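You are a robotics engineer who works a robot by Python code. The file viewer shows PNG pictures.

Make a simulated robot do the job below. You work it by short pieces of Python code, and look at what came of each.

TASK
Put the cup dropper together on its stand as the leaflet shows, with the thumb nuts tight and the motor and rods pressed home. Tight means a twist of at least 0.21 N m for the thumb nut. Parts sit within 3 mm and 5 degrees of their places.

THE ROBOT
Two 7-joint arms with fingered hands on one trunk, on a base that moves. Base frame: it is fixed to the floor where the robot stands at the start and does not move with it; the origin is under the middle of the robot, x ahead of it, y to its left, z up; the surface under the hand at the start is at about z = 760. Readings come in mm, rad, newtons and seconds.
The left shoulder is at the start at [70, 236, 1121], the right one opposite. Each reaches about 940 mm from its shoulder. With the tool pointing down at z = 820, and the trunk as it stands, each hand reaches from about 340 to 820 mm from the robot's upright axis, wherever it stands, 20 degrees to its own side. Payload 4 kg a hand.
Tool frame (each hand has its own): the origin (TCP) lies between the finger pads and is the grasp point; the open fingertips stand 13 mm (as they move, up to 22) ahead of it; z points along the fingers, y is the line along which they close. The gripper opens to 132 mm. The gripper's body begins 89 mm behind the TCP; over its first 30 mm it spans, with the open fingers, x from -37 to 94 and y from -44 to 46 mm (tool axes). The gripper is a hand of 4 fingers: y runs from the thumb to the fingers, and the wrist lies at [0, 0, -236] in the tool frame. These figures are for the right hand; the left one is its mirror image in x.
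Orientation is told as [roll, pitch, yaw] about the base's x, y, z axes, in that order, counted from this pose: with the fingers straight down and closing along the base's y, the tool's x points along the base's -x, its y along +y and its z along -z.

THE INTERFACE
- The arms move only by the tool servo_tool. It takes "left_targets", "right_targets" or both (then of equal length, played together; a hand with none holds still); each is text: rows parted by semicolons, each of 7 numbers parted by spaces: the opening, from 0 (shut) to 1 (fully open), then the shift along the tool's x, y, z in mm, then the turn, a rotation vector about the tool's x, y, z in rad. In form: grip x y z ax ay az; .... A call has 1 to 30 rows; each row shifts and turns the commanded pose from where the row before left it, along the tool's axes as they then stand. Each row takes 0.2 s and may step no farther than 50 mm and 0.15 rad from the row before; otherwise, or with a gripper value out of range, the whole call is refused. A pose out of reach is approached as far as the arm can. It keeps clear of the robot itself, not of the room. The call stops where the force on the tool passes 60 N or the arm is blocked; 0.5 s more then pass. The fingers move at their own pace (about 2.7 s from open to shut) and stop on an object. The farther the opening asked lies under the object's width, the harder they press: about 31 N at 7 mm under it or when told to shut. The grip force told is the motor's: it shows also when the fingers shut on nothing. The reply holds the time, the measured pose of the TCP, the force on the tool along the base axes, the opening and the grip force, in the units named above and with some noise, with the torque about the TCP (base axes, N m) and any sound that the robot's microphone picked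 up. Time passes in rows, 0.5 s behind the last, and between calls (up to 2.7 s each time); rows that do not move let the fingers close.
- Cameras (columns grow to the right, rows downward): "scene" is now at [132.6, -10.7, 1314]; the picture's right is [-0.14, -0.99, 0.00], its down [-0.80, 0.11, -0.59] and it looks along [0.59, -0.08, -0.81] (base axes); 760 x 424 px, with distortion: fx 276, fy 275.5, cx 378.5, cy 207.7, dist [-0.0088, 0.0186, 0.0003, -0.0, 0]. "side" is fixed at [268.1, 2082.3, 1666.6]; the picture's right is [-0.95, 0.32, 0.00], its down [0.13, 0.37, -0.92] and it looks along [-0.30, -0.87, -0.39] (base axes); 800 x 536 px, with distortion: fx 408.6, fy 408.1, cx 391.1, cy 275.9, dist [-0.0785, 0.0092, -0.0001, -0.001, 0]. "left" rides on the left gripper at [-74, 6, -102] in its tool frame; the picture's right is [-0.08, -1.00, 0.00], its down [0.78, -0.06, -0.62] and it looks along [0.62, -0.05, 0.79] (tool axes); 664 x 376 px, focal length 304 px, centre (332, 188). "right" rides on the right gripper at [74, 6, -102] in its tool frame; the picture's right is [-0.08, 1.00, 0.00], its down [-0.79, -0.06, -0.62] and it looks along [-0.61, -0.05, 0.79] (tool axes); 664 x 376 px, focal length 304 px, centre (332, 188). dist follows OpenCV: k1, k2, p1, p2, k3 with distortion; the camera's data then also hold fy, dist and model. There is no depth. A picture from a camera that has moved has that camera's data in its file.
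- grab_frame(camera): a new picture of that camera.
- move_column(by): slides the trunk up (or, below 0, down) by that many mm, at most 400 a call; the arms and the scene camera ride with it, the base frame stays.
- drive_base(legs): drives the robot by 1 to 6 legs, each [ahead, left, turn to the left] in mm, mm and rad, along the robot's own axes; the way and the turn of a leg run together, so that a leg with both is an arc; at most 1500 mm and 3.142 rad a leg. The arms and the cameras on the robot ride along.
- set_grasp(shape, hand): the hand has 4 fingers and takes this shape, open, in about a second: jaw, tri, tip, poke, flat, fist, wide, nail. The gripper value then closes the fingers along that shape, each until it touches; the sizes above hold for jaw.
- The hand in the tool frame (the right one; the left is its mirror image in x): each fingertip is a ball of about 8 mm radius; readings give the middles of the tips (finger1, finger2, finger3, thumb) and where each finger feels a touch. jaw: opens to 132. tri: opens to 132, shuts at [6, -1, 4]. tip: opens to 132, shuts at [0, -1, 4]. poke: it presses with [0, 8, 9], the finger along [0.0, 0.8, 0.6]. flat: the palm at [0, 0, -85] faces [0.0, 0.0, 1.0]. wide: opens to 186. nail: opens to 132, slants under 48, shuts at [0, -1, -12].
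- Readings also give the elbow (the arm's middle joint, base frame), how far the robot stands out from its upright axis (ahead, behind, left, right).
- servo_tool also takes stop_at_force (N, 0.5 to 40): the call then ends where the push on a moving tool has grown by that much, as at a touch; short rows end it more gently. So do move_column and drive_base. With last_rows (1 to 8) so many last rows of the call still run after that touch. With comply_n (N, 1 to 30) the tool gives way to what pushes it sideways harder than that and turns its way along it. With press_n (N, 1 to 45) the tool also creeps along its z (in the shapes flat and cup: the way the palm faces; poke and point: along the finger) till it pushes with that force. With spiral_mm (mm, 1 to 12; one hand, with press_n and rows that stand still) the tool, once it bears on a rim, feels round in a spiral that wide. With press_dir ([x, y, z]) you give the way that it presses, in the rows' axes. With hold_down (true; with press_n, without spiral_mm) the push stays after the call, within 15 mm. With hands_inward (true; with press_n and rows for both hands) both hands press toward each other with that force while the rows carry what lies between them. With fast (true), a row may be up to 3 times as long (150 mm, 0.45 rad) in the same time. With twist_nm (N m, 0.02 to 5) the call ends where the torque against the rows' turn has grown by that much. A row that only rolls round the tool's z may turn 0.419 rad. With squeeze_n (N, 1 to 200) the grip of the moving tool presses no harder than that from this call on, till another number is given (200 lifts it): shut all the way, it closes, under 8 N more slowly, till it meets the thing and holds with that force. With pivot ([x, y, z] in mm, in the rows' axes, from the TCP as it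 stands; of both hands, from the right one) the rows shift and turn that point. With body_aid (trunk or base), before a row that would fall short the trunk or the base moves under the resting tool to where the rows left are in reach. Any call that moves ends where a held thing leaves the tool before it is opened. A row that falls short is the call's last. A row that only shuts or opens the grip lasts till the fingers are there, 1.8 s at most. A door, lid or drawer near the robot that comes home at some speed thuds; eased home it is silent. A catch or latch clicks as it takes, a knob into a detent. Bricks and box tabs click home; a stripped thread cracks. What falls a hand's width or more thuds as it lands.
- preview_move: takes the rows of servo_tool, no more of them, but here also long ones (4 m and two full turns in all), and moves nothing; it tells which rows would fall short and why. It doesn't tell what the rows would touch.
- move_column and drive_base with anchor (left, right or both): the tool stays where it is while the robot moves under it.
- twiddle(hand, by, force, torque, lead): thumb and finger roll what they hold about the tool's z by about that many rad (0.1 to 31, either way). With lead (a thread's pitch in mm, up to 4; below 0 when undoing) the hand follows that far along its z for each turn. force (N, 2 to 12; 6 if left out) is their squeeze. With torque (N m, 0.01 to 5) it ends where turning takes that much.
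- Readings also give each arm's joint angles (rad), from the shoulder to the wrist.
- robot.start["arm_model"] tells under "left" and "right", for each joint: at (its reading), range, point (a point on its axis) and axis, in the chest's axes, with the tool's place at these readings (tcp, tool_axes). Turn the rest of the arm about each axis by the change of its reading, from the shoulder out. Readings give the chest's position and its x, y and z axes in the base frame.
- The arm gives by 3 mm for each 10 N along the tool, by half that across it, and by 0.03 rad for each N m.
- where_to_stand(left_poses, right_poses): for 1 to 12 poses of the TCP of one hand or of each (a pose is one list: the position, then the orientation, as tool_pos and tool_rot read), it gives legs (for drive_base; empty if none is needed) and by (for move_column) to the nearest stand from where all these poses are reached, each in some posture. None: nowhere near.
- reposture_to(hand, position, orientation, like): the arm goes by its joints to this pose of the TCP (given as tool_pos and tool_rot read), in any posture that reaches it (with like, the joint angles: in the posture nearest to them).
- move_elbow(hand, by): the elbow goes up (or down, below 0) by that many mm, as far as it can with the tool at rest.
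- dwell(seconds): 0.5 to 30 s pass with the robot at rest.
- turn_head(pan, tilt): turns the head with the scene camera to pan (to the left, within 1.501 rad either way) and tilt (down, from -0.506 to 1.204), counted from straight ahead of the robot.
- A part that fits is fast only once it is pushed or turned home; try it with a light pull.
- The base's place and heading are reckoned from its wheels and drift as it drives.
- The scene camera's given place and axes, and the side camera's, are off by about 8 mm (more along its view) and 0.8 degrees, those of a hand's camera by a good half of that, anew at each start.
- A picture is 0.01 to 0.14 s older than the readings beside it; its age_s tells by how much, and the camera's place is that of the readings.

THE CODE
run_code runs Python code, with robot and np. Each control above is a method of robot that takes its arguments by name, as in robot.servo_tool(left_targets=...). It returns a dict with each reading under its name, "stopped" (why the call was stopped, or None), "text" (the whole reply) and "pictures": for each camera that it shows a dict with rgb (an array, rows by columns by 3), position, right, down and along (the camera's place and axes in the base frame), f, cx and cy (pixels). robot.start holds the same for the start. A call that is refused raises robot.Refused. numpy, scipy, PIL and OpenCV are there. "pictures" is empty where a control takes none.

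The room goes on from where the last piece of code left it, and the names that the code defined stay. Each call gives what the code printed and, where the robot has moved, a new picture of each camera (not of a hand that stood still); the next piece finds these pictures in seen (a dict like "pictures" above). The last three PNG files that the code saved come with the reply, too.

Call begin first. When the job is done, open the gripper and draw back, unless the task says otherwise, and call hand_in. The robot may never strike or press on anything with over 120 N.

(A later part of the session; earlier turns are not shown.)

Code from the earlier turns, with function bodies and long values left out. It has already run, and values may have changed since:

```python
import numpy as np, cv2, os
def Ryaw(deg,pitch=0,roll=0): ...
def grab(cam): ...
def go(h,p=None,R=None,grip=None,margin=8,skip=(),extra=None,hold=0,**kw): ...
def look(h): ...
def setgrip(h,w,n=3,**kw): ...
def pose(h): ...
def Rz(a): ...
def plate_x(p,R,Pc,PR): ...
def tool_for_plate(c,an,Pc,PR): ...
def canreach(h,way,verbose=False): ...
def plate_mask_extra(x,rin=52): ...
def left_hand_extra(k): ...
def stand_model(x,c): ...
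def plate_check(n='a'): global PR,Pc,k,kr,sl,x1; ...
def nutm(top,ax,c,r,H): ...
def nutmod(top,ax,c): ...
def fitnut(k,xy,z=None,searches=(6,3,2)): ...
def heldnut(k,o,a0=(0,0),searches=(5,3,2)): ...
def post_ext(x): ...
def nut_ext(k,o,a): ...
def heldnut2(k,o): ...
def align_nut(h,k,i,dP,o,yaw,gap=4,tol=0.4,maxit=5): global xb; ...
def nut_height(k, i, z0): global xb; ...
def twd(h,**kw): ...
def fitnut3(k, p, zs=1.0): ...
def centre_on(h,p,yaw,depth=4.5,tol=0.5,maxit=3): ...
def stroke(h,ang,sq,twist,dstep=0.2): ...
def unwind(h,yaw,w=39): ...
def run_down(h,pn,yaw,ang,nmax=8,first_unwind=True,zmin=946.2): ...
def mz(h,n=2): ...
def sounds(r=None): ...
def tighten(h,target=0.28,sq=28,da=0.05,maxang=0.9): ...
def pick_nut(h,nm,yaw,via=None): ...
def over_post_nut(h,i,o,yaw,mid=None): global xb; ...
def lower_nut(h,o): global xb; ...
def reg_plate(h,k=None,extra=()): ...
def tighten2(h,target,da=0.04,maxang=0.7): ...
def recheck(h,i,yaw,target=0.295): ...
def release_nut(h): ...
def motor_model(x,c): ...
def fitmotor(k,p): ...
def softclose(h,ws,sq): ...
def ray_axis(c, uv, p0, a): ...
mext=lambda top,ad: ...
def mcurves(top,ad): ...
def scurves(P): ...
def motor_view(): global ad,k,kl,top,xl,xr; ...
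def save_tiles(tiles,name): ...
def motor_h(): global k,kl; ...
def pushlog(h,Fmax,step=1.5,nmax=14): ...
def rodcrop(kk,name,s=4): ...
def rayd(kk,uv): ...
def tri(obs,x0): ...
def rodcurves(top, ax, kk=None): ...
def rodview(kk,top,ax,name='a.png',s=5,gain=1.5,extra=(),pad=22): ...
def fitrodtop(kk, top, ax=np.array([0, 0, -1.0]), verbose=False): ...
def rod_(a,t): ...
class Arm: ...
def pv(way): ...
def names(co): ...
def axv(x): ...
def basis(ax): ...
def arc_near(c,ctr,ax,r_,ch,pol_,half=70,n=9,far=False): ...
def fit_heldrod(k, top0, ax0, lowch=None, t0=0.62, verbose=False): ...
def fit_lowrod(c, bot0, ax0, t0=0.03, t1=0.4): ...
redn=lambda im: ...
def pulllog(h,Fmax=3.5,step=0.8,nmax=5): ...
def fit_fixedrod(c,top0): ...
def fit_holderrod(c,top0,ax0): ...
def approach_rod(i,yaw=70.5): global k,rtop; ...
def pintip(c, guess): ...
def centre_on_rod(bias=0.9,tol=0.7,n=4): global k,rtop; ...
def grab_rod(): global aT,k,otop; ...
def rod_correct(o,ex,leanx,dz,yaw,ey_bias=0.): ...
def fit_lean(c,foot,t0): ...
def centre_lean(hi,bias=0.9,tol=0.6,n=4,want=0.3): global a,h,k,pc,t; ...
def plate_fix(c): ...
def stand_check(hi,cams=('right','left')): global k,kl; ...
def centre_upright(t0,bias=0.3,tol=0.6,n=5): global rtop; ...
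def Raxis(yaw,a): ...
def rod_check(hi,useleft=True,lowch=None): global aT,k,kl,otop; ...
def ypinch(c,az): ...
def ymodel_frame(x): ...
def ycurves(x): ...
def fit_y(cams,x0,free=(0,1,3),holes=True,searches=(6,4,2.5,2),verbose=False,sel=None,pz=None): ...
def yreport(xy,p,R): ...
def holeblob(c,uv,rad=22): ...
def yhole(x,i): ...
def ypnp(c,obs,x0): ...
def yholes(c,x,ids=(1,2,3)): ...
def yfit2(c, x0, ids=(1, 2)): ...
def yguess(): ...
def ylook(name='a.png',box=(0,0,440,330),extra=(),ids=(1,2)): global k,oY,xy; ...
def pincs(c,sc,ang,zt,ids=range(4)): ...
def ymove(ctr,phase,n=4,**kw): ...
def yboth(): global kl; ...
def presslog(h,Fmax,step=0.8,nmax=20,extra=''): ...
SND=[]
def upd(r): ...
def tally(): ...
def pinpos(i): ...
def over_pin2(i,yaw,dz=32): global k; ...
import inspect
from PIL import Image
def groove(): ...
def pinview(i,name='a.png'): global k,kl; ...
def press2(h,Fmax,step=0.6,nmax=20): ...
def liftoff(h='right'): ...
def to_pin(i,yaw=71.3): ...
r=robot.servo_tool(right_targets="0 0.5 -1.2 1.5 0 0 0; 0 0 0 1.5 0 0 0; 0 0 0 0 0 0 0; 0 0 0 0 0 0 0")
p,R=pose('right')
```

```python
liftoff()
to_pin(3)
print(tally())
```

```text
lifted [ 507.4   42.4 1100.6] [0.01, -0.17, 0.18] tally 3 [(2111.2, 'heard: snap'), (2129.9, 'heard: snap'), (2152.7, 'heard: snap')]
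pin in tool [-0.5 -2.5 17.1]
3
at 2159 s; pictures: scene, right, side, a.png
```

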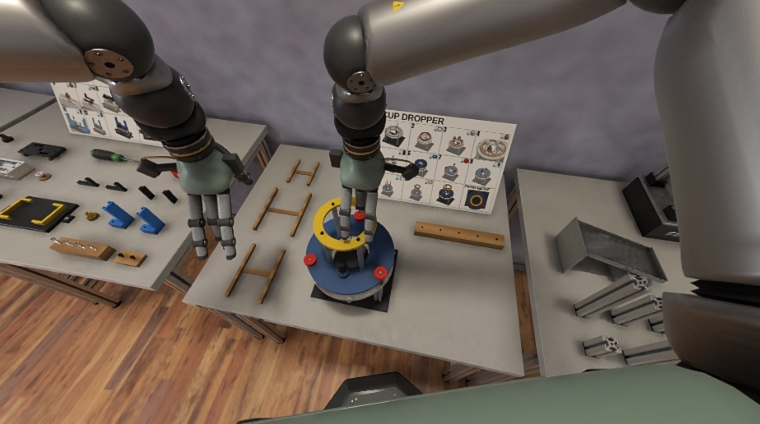

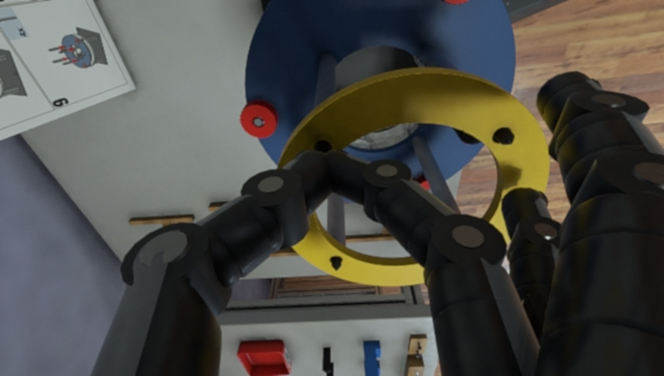

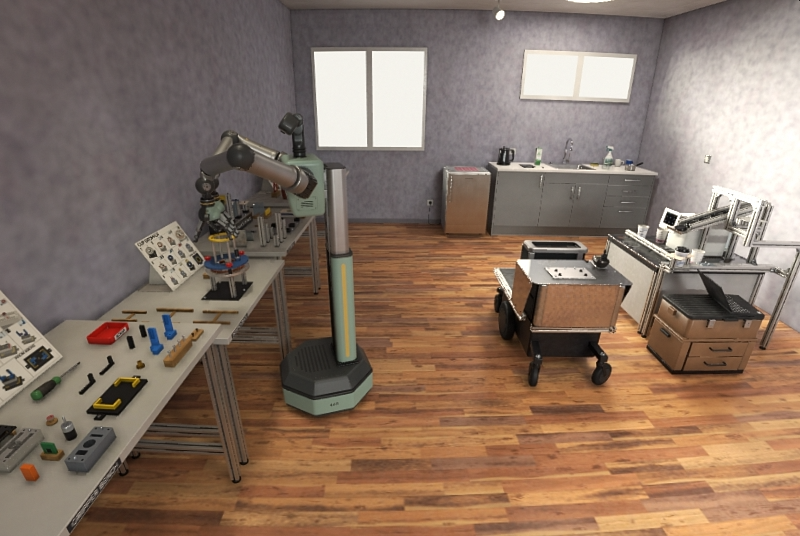

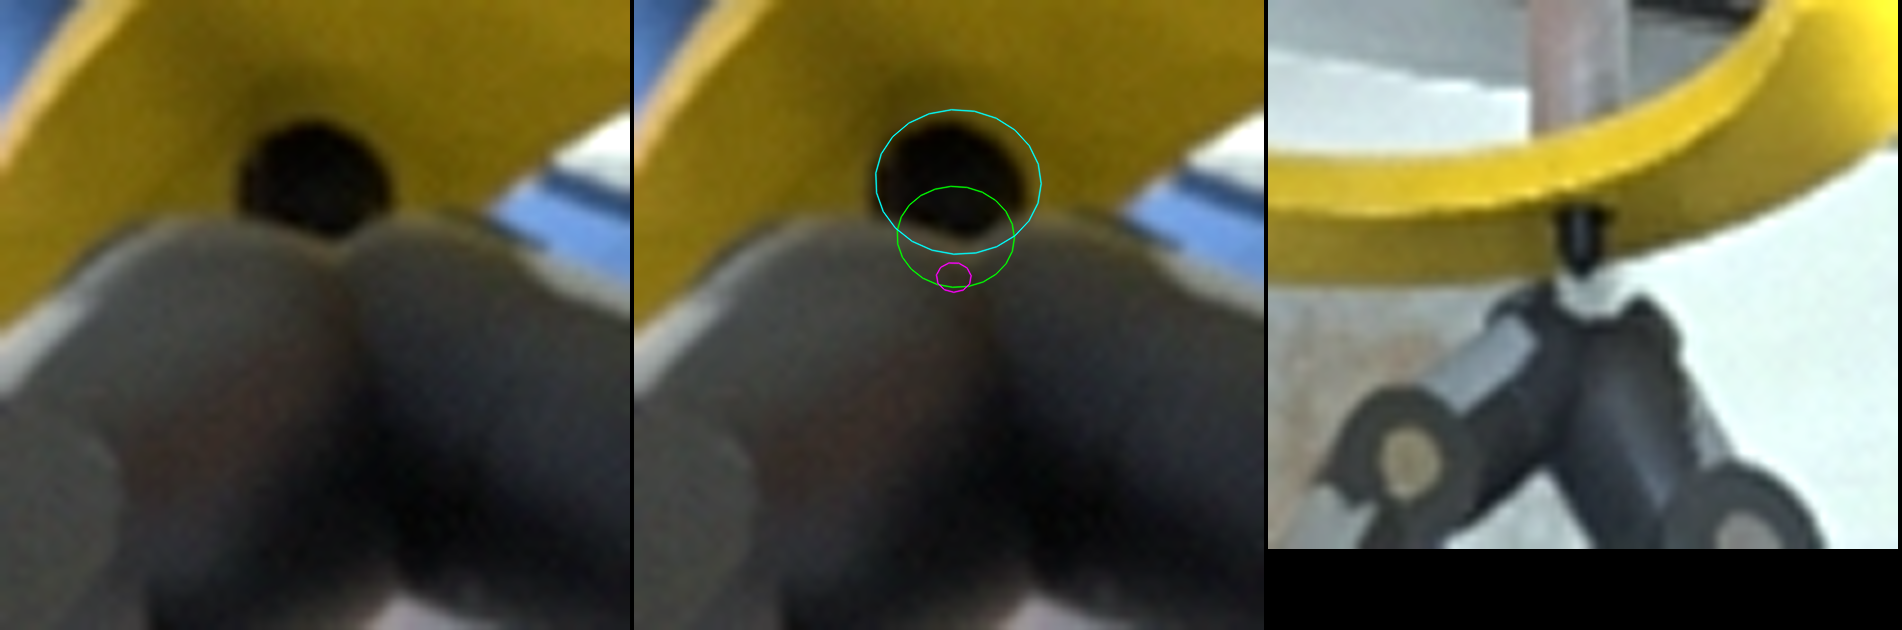

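```python
r=robot.servo_tool(right_targets="0 -0.6 -0.7 1.2 0 0 0; 0 0 0 1.2 0 0 0; 0 0 0 0 0 0 0; 0 0 0 0 0 0 0"); upd(r)
p,R=pose('right'); print(np.round(R.T@(pinpos(3)-p),1))
press2('right',5,0.6,20)
print(tally())
```

```text
[ 0.1 -1.4 14.8]
0 p [ 481.5  -28.6 1078.5] F [0.1 0.2 0. ] M [-0.03, 0.0, -0.01] tips [-0.5  2.1  5.2] [ 0.2 -5.8  1.7] touch None []
1 p [ 480.4  -29.5 1078.2] F [-0.   0.2 -0.2] M [-0.02, -0.02, 0.01] tips [-0.5  2.1  5.2] [ 0.2 -5.8  1.7] touch None []
2 p [ 480.6  -28.6 1077.8] F [0.1 0.4 0.2] M [0.0, 0.02, -0.02] tips [-0.5  2.1  5.2] [ 0.2 -5.8  1.7] touch None []
3 p [ 480.5  -28.6 1077.8] F [-0.1 -0.2 -0.1] M [-0.01, 0.02, 0.02] tips [-0.5  2.1  5.2] [ 0.2 -5.8  1.7] touch None []
4 p [ 481.4  -28.1 1077.2] F [-0.1 -0.2  0.7] M [0.0, 0.01, 0.04] tips [-0.5  2.1  5.2] [ 0.8 -7.   2.5] touch None []
5 p [ 481.5  -28.5 1076.8] F [ 0.  -0.3  1.3] M [0.0, 0.01, -0.01] tips [-0.5  2.1  5.2] [ 0.8 -7.   2.5] touch None []
6 p [ 481.5  -28.4 1077. ] F [-0.4 -0.1  2.2] M [0.0, -0.04, -0.01] tips [0.5 2.  4.8] [ 0.4 -8.4  3.6] touch None []
  > heard: snap
7 p [ 479.   -27.6 1074.7] F [-0.  -0.2  4.6] M [-0.02, -0.02, -0.01] tips [0.5 2.  4.8] [ 0.4 -8.4  3.6] touch None [(2170.1, 'heard: snap')]
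4
at 2170 s; pictures: scene, right, side
```

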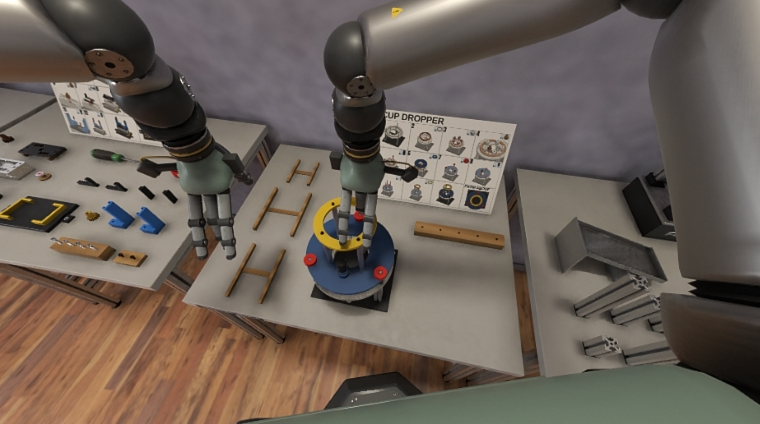

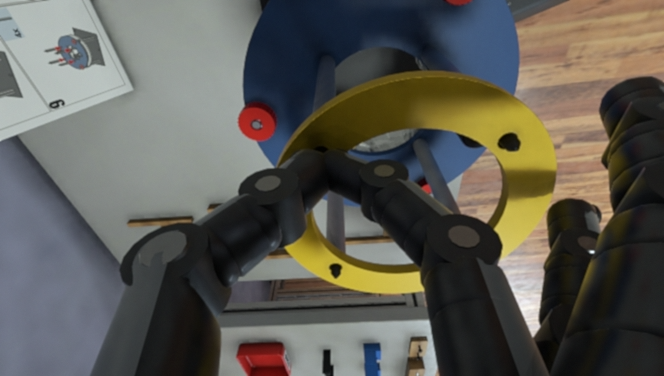

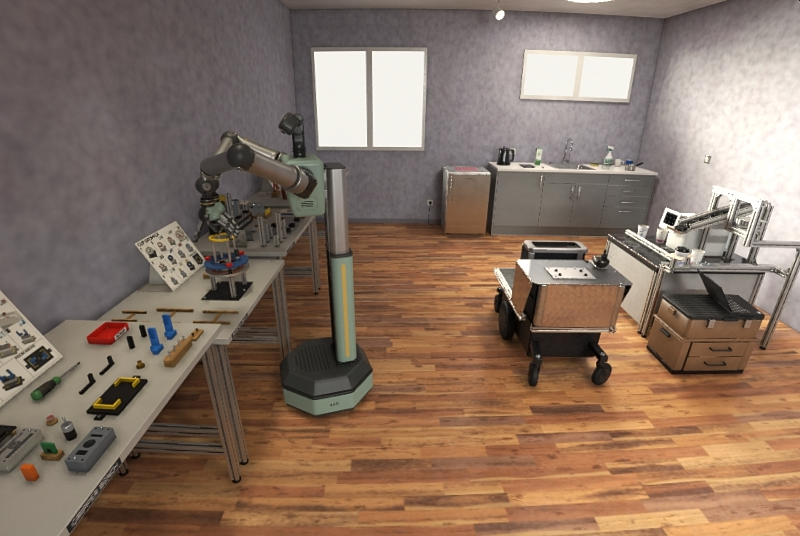

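```python
liftoff()
sk=('prod0','prod1','prod2','prod3')
p,R=pose('right')
go('right',[p[0],p[1],1150],skip=sk,hold=1)
go('right',[460,-20,1165],Ryaw(71.3),skip=sk,hold=2)
setgrip('right',132,3)
r=robot.dwell(seconds=2); upd(r)
print('tally',tally(),SND)
kr=look('right'); kl=look('left')
Image.fromarray(kr['rgb']).resize((1328,752),Image.LANCZOS).save('r.png')
Image.fromarray(kl['rgb']).resize((1328,752),Image.LANCZOS).save('l.png')
```

```text
lifted [ 480.1  -27.3 1104.1] [-0.06, 0.08, 0.14] tally 4 [(2111.2, 'heard: snap'), (2129.9, 'heard: snap'), (2152.7, 'heard: snap'), (2170.1, 'heard: snap')]
tally 4 [(2111.2, 'heard: snap'), (2129.9, 'heard: snap'), (2152.7, 'heard: snap'), (2170.1, 'heard: snap')]
at 2180 s; pictures: scene, right, side, r.png, l.png
```

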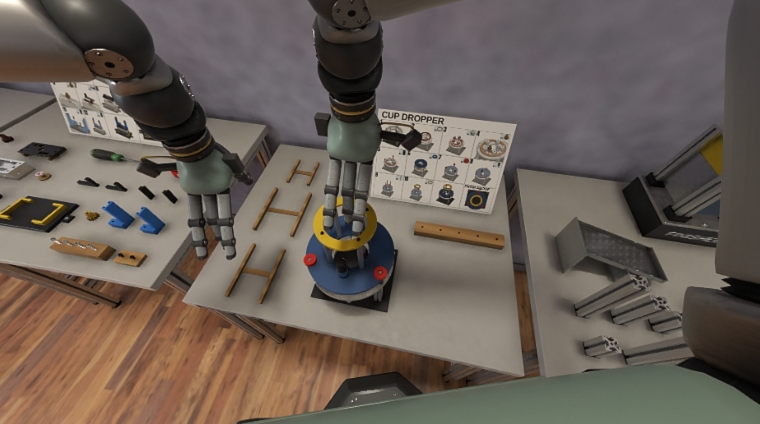

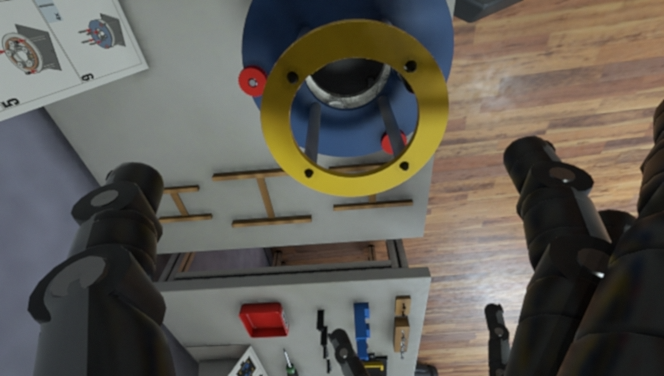

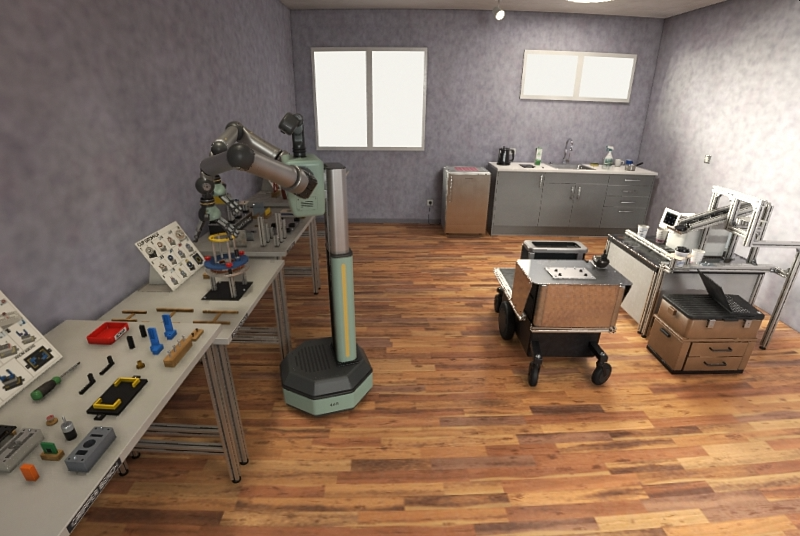

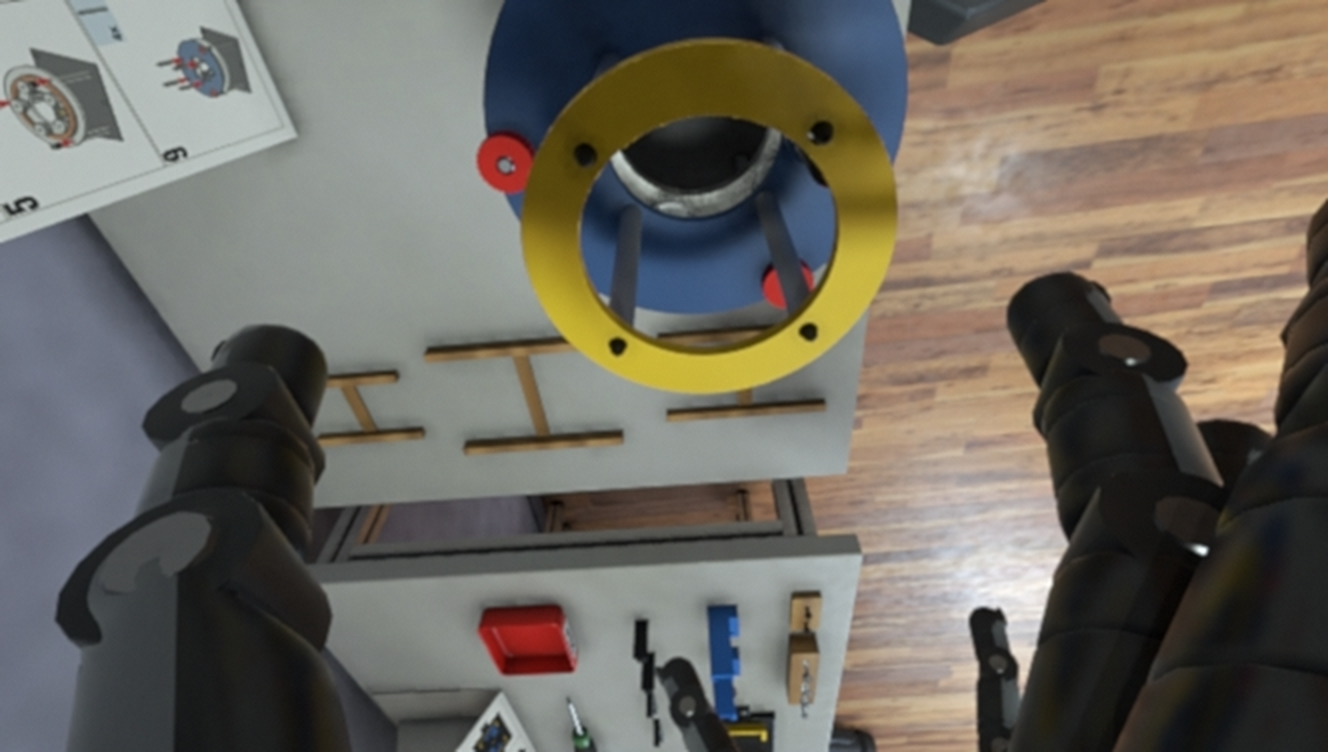

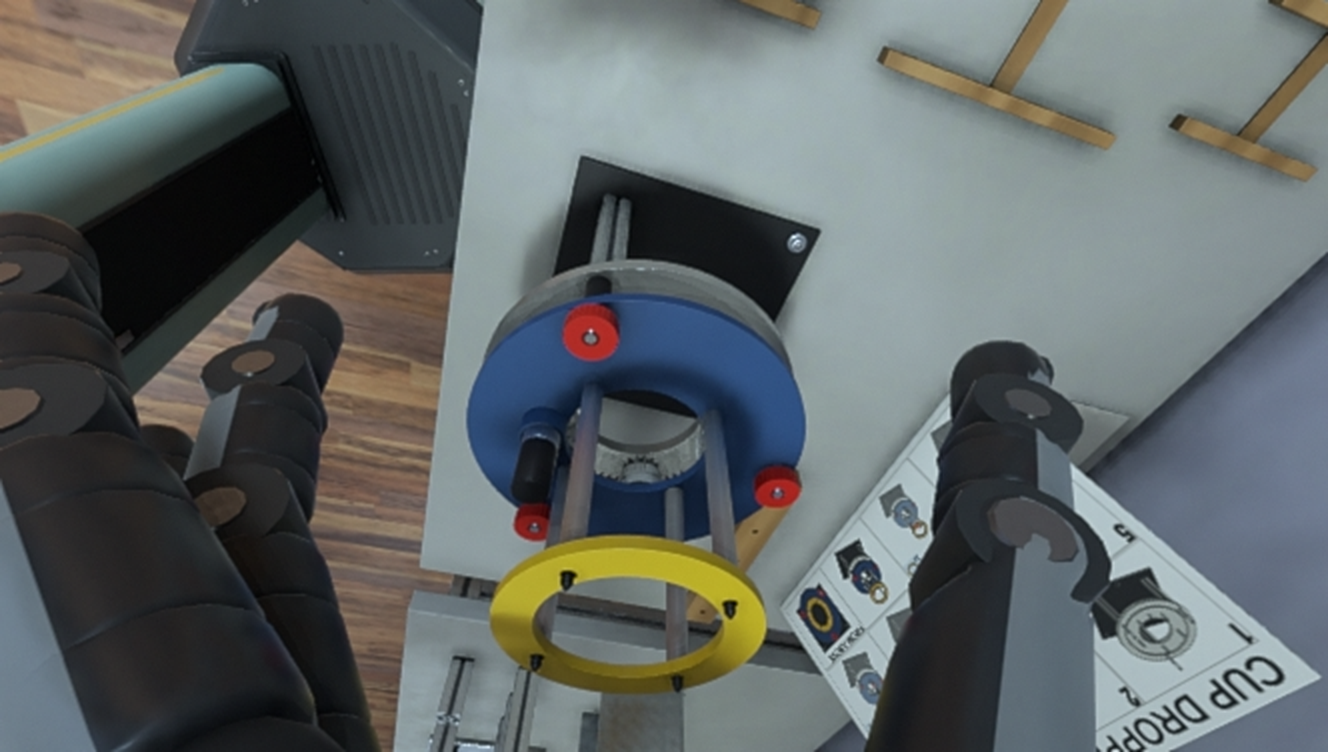

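```python
x0=[459,18.5,1057.3,np.radians(26.3),0,0]
p,R=pose('right')
for cams,free in (([kr],(0,1,2,4,5)),([kr,kl],(0,1,2,4,5))):
    try:
        xy=fit_y(cams,x0,free,holes=False); yreport(xy,p,R)
    except Exception as e: print('fit',e)
print('plate (left cam)',np.round(plate_fix(kl)[:4],2))
try: print('plate (right cam)',np.round(plate_fix(kr)[:4],2))
except Exception as e: print(e)
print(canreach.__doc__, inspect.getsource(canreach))
```

```text
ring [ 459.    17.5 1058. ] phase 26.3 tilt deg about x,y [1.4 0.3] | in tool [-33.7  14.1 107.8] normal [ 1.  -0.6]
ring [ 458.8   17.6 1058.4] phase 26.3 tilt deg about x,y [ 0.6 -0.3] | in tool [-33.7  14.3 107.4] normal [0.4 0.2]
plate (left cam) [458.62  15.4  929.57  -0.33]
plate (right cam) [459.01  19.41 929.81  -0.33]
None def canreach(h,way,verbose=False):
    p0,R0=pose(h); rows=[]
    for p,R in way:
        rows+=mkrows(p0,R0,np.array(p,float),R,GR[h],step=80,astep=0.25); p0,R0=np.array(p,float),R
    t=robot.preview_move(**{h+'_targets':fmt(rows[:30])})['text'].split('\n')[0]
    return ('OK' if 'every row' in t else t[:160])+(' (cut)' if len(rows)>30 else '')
at 2180 s; pictures: none, as the robot has not moved
```

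```python
sk=('prod0','prod1','prod2','prod3')
print(canreach('right',[([460,-120,1180],Ryaw(60)),([470,-230,1130],Ryaw(10))]))
print(canreach('left',[([460,300,1120],Ryaw(100)),([440,380,1100],Ryaw(130))]))
go('right',[460,-120,1180],Ryaw(60),skip=sk)
go('right',[470,-230,1130],Ryaw(10),hold=2)
go('left',[460,300,1120],Ryaw(100))
go('left',[440,380,1100],Ryaw(130),hold=2)
r=robot.dwell(seconds=3); upd(r)
print('tally',tally(),SND)
kr=look('right'); kl=look('left'); ks=look('scene')
Image.fromarray(kr['rgb']).resize((1660,940),Image.LANCZOS).save('r.png')
Image.fromarray(ks['rgb'][90:330,210:540]).resize((1320,960),Image.LANCZOS).save('s.png')
print(pose('right')[0],pose('left')[0])
```

```text
OK
OK
tally 4 [(2111.2, 'heard: snap'), (2129.9, 'heard: snap'), (2152.7, 'heard: snap'), (2170.1, 'heard: snap')]
Traceback (most recent call last):
  File "code297", line 10, in <module>
    kr=look('right'); kl=look('left'); ks=look('scene')
                                          ~~~~^^^^^^^^^
  File "code33", line 13, in look
    def look(h): return cam(snap(h))
                            ~~~~^^^
  File "code64", line 13, in snap
    r=upd(robot.dwell(seconds=0.5)); c=dict(grab(h)); c['h']=h; c['tp'],c['tR']=pose(h); c['tips']=np.array(r[h+'_fingertips'])
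                                                                                ~~~~^^^
  File "code64", line 6, in pose
    r=S['r']; return W_(r[h+'_tool_pos']),WC['R']@rpy2R(r[h+'_tool_rot'])
                        ~^^^^^^^^^^^^^^^
KeyError: 'scene_tool_pos'
at 2191 s; pictures: scene, right, left, side
```

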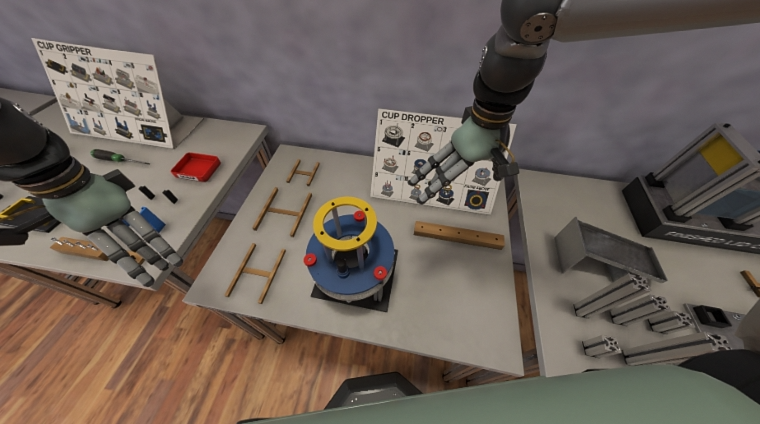

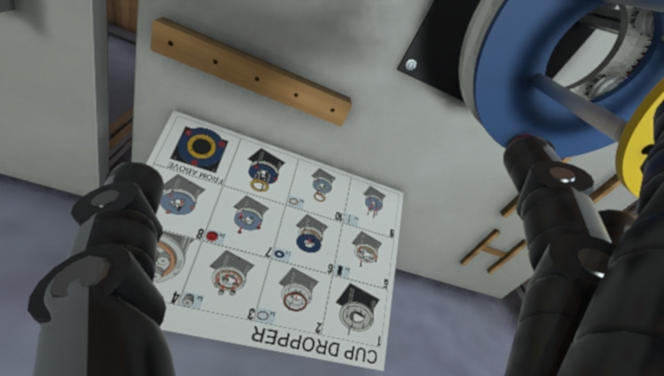

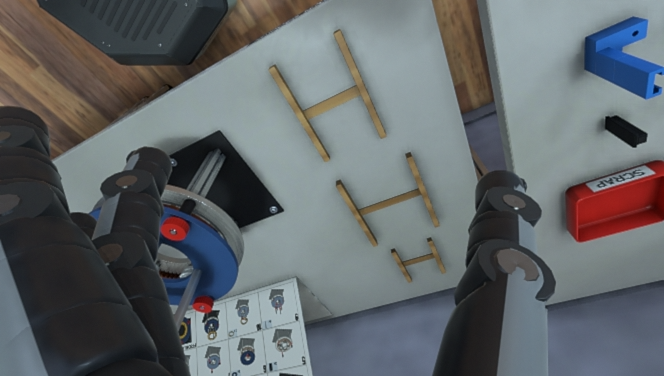

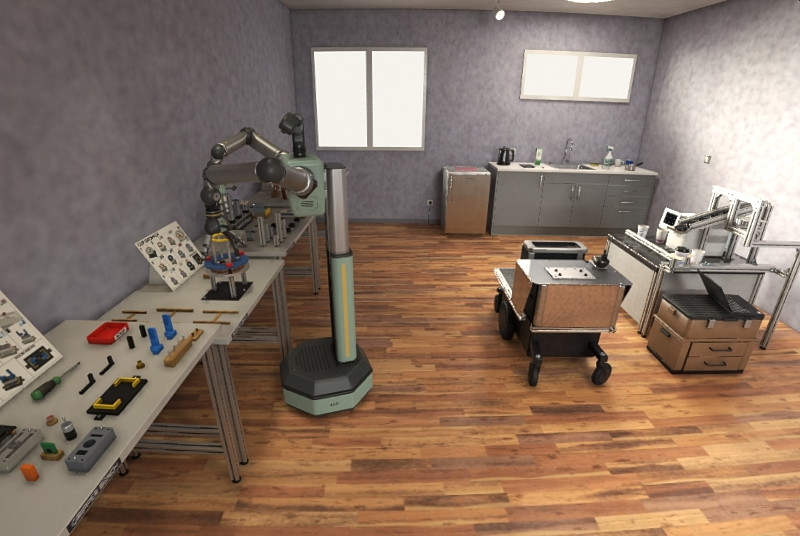

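```python
Image.fromarray(kr['rgb'][100:376,140:420][::-1,::-1]).resize((1120,1104),Image.LANCZOS).save('r.png')
print(canreach('right',[([430,-330,1170],Ryaw(30))]))
go('right',[430,-330,1170],Ryaw(30),hold=2)
r=robot.dwell(seconds=3); upd(r)
print('tally',tally(),SND)
ks=grab('scene')
Image.fromarray(np.array(ks['rgb'])[95:325,210:540]).resize((1320,920),Image.LANCZOS).save('s.png')
print(r['text'])
```

```text
OK
tally 4 [(2111.2, 'heard: snap'), (2129.9, 'heard: snap'), (2152.7, 'heard: snap'), (2170.1, 'heard: snap')]
t: 2195.8
left_tool_pos: [441.0, 385.7, 1098.9]
left_tool_rot: [0.004, 0.002, 2.272]
left_wrist_force: [-0.5, -0.6, -0.3]
left_mean force: [-0.05, 0.15, 0.05]
left_moment: [-0.01, 0.02, 0.01]
left_gripper_width: 131.9
left_finger_force: 0.1
left_shape: tip
left_fingertips: [[-22.4, 101.4, -11.9], [0.2, 74.2, 4.9], [23.2, 101.9, -11.6], [0.6, -75.8, 3.9]]
left_joint angles: [2.367, 1.122, -2.307, 2.047, -1.424, 0.284, -0.049]
left_elbow: [203.6, 546.3, 1440.8]
right_tool_pos: [436.2, -323.1, 1169.0]
right_tool_rot: [-0.002, -0.003, 0.524]
right_wrist_force: [0.4, 0.4, 0.4]
right_mean force: [0.1, 0.07, -0.14]
right_moment: [0.0, 0.0, 0.0]
right_gripper_width: 131.2
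right_finger_force: 0.2
right_shape: tip
right_fingertips: [[23.3, 103.0, -12.6], [-0.1, 73.8, 5.3], [-22.4, 102.4, -12.4], [-0.5, -76.4, 4.2]]
right_joint angles: [2.557, 0.99, -2.327, 2.115, -1.424, 0.469, 0.442]
right_elbow: [206.1, -502.9, 1498.1]
trunk travel left (down, up): [-813.0, 127.0]
robot x, y, heading: [-0.9, 6.9, 0.003]
stands out: [518.0, 288.0, 620.0, 595.0]
chest position: [2.9, 8.3, 1333.9]
chest axes: [[1.0, 0.0033, -0.0028], [-0.0033, 1.0, -0.0002], [0.0028, 0.0002, 1.0]]
head pan, tilt: [-0.141, 0.935]
at 2196 s; pictures: scene, right, side, r.png, s.png
```

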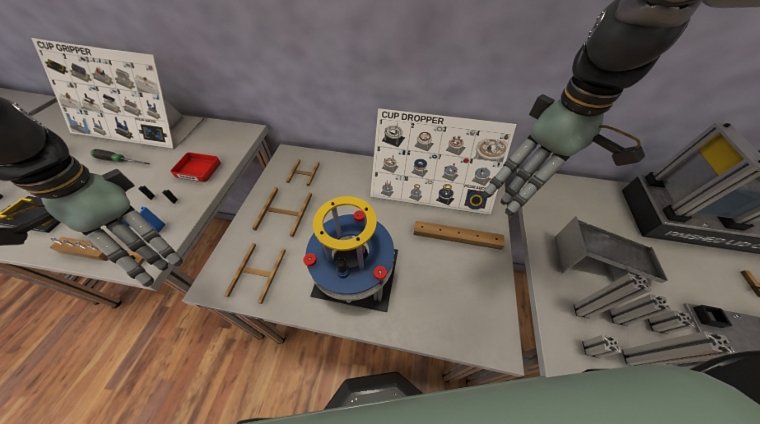

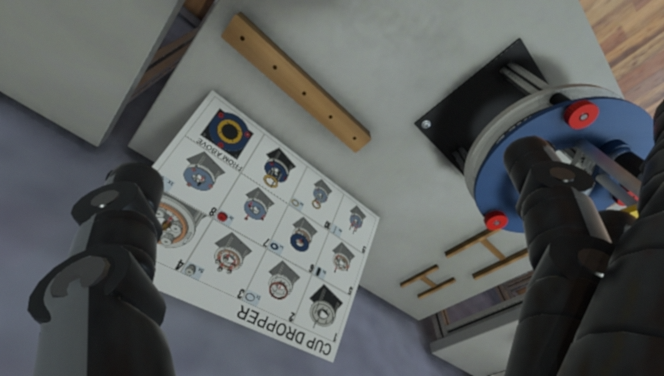

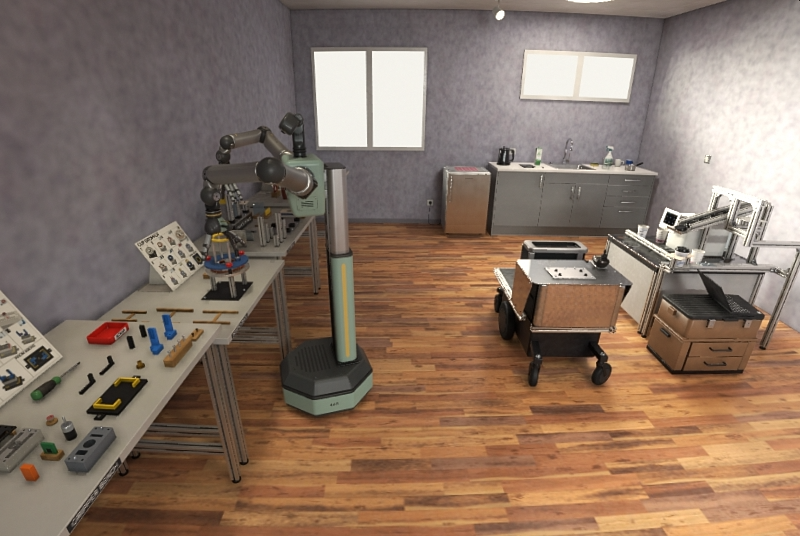

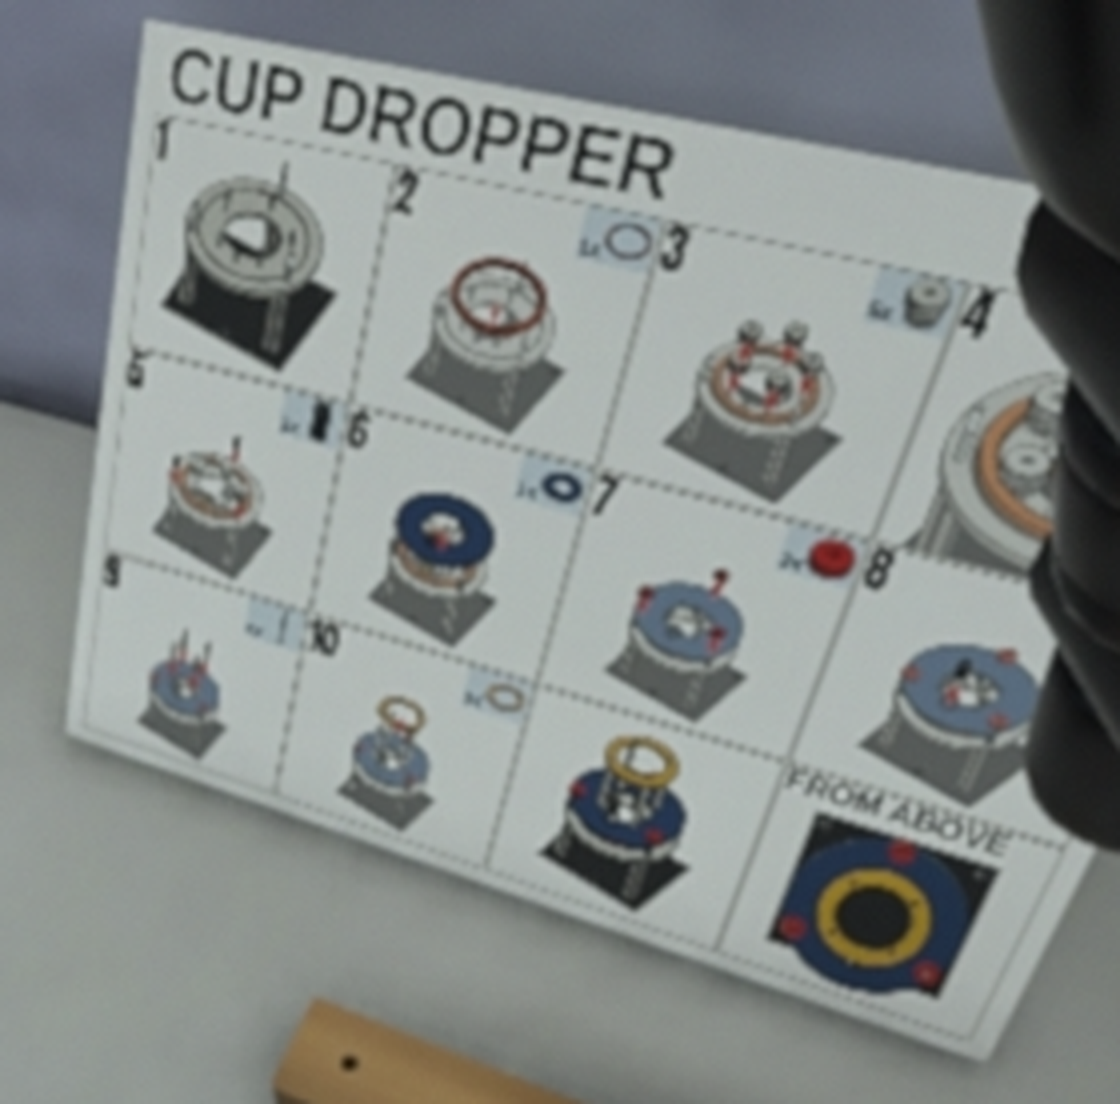

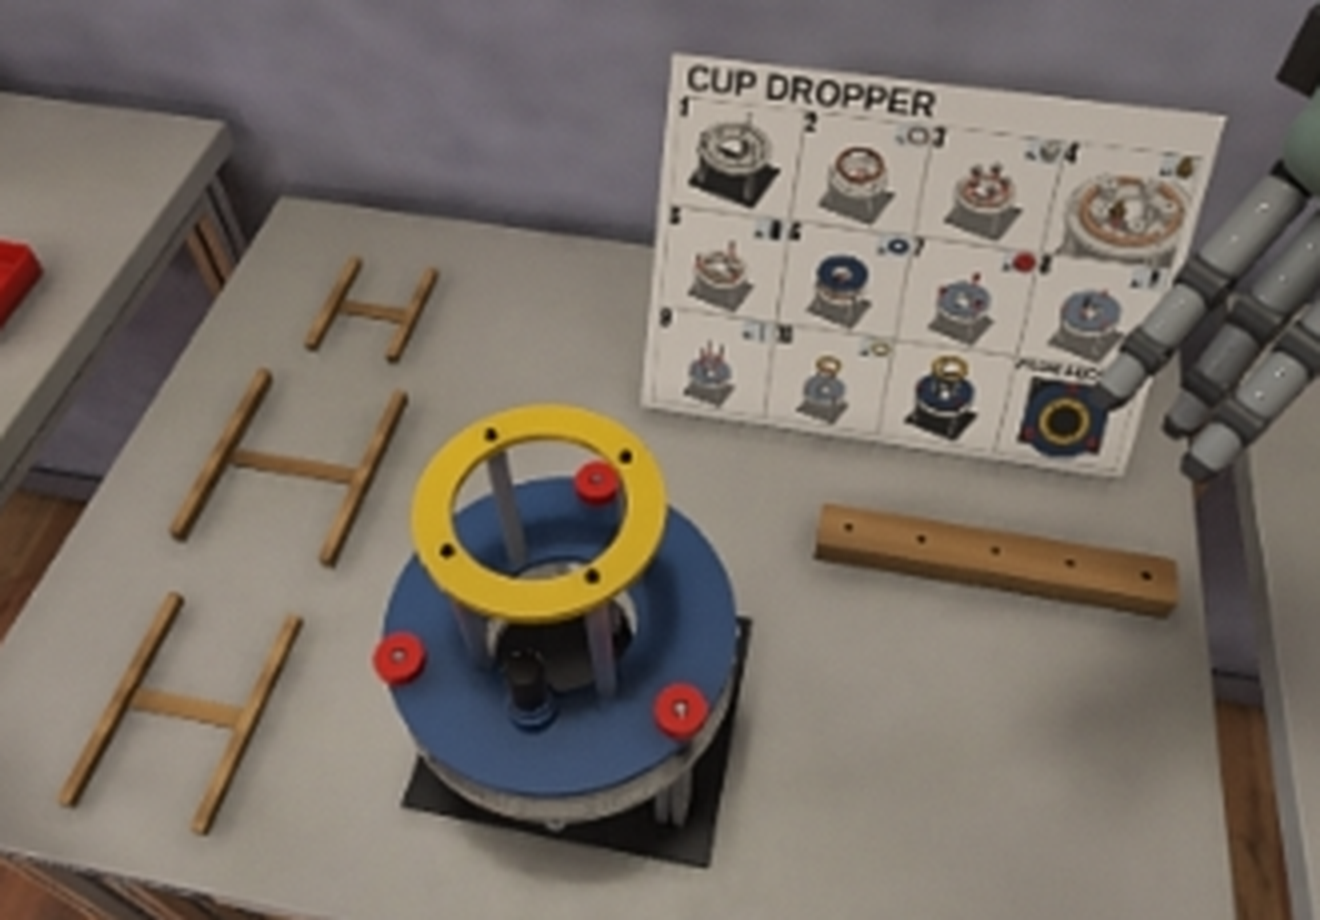

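Request:
hand_in()

```text
Handed in.
```

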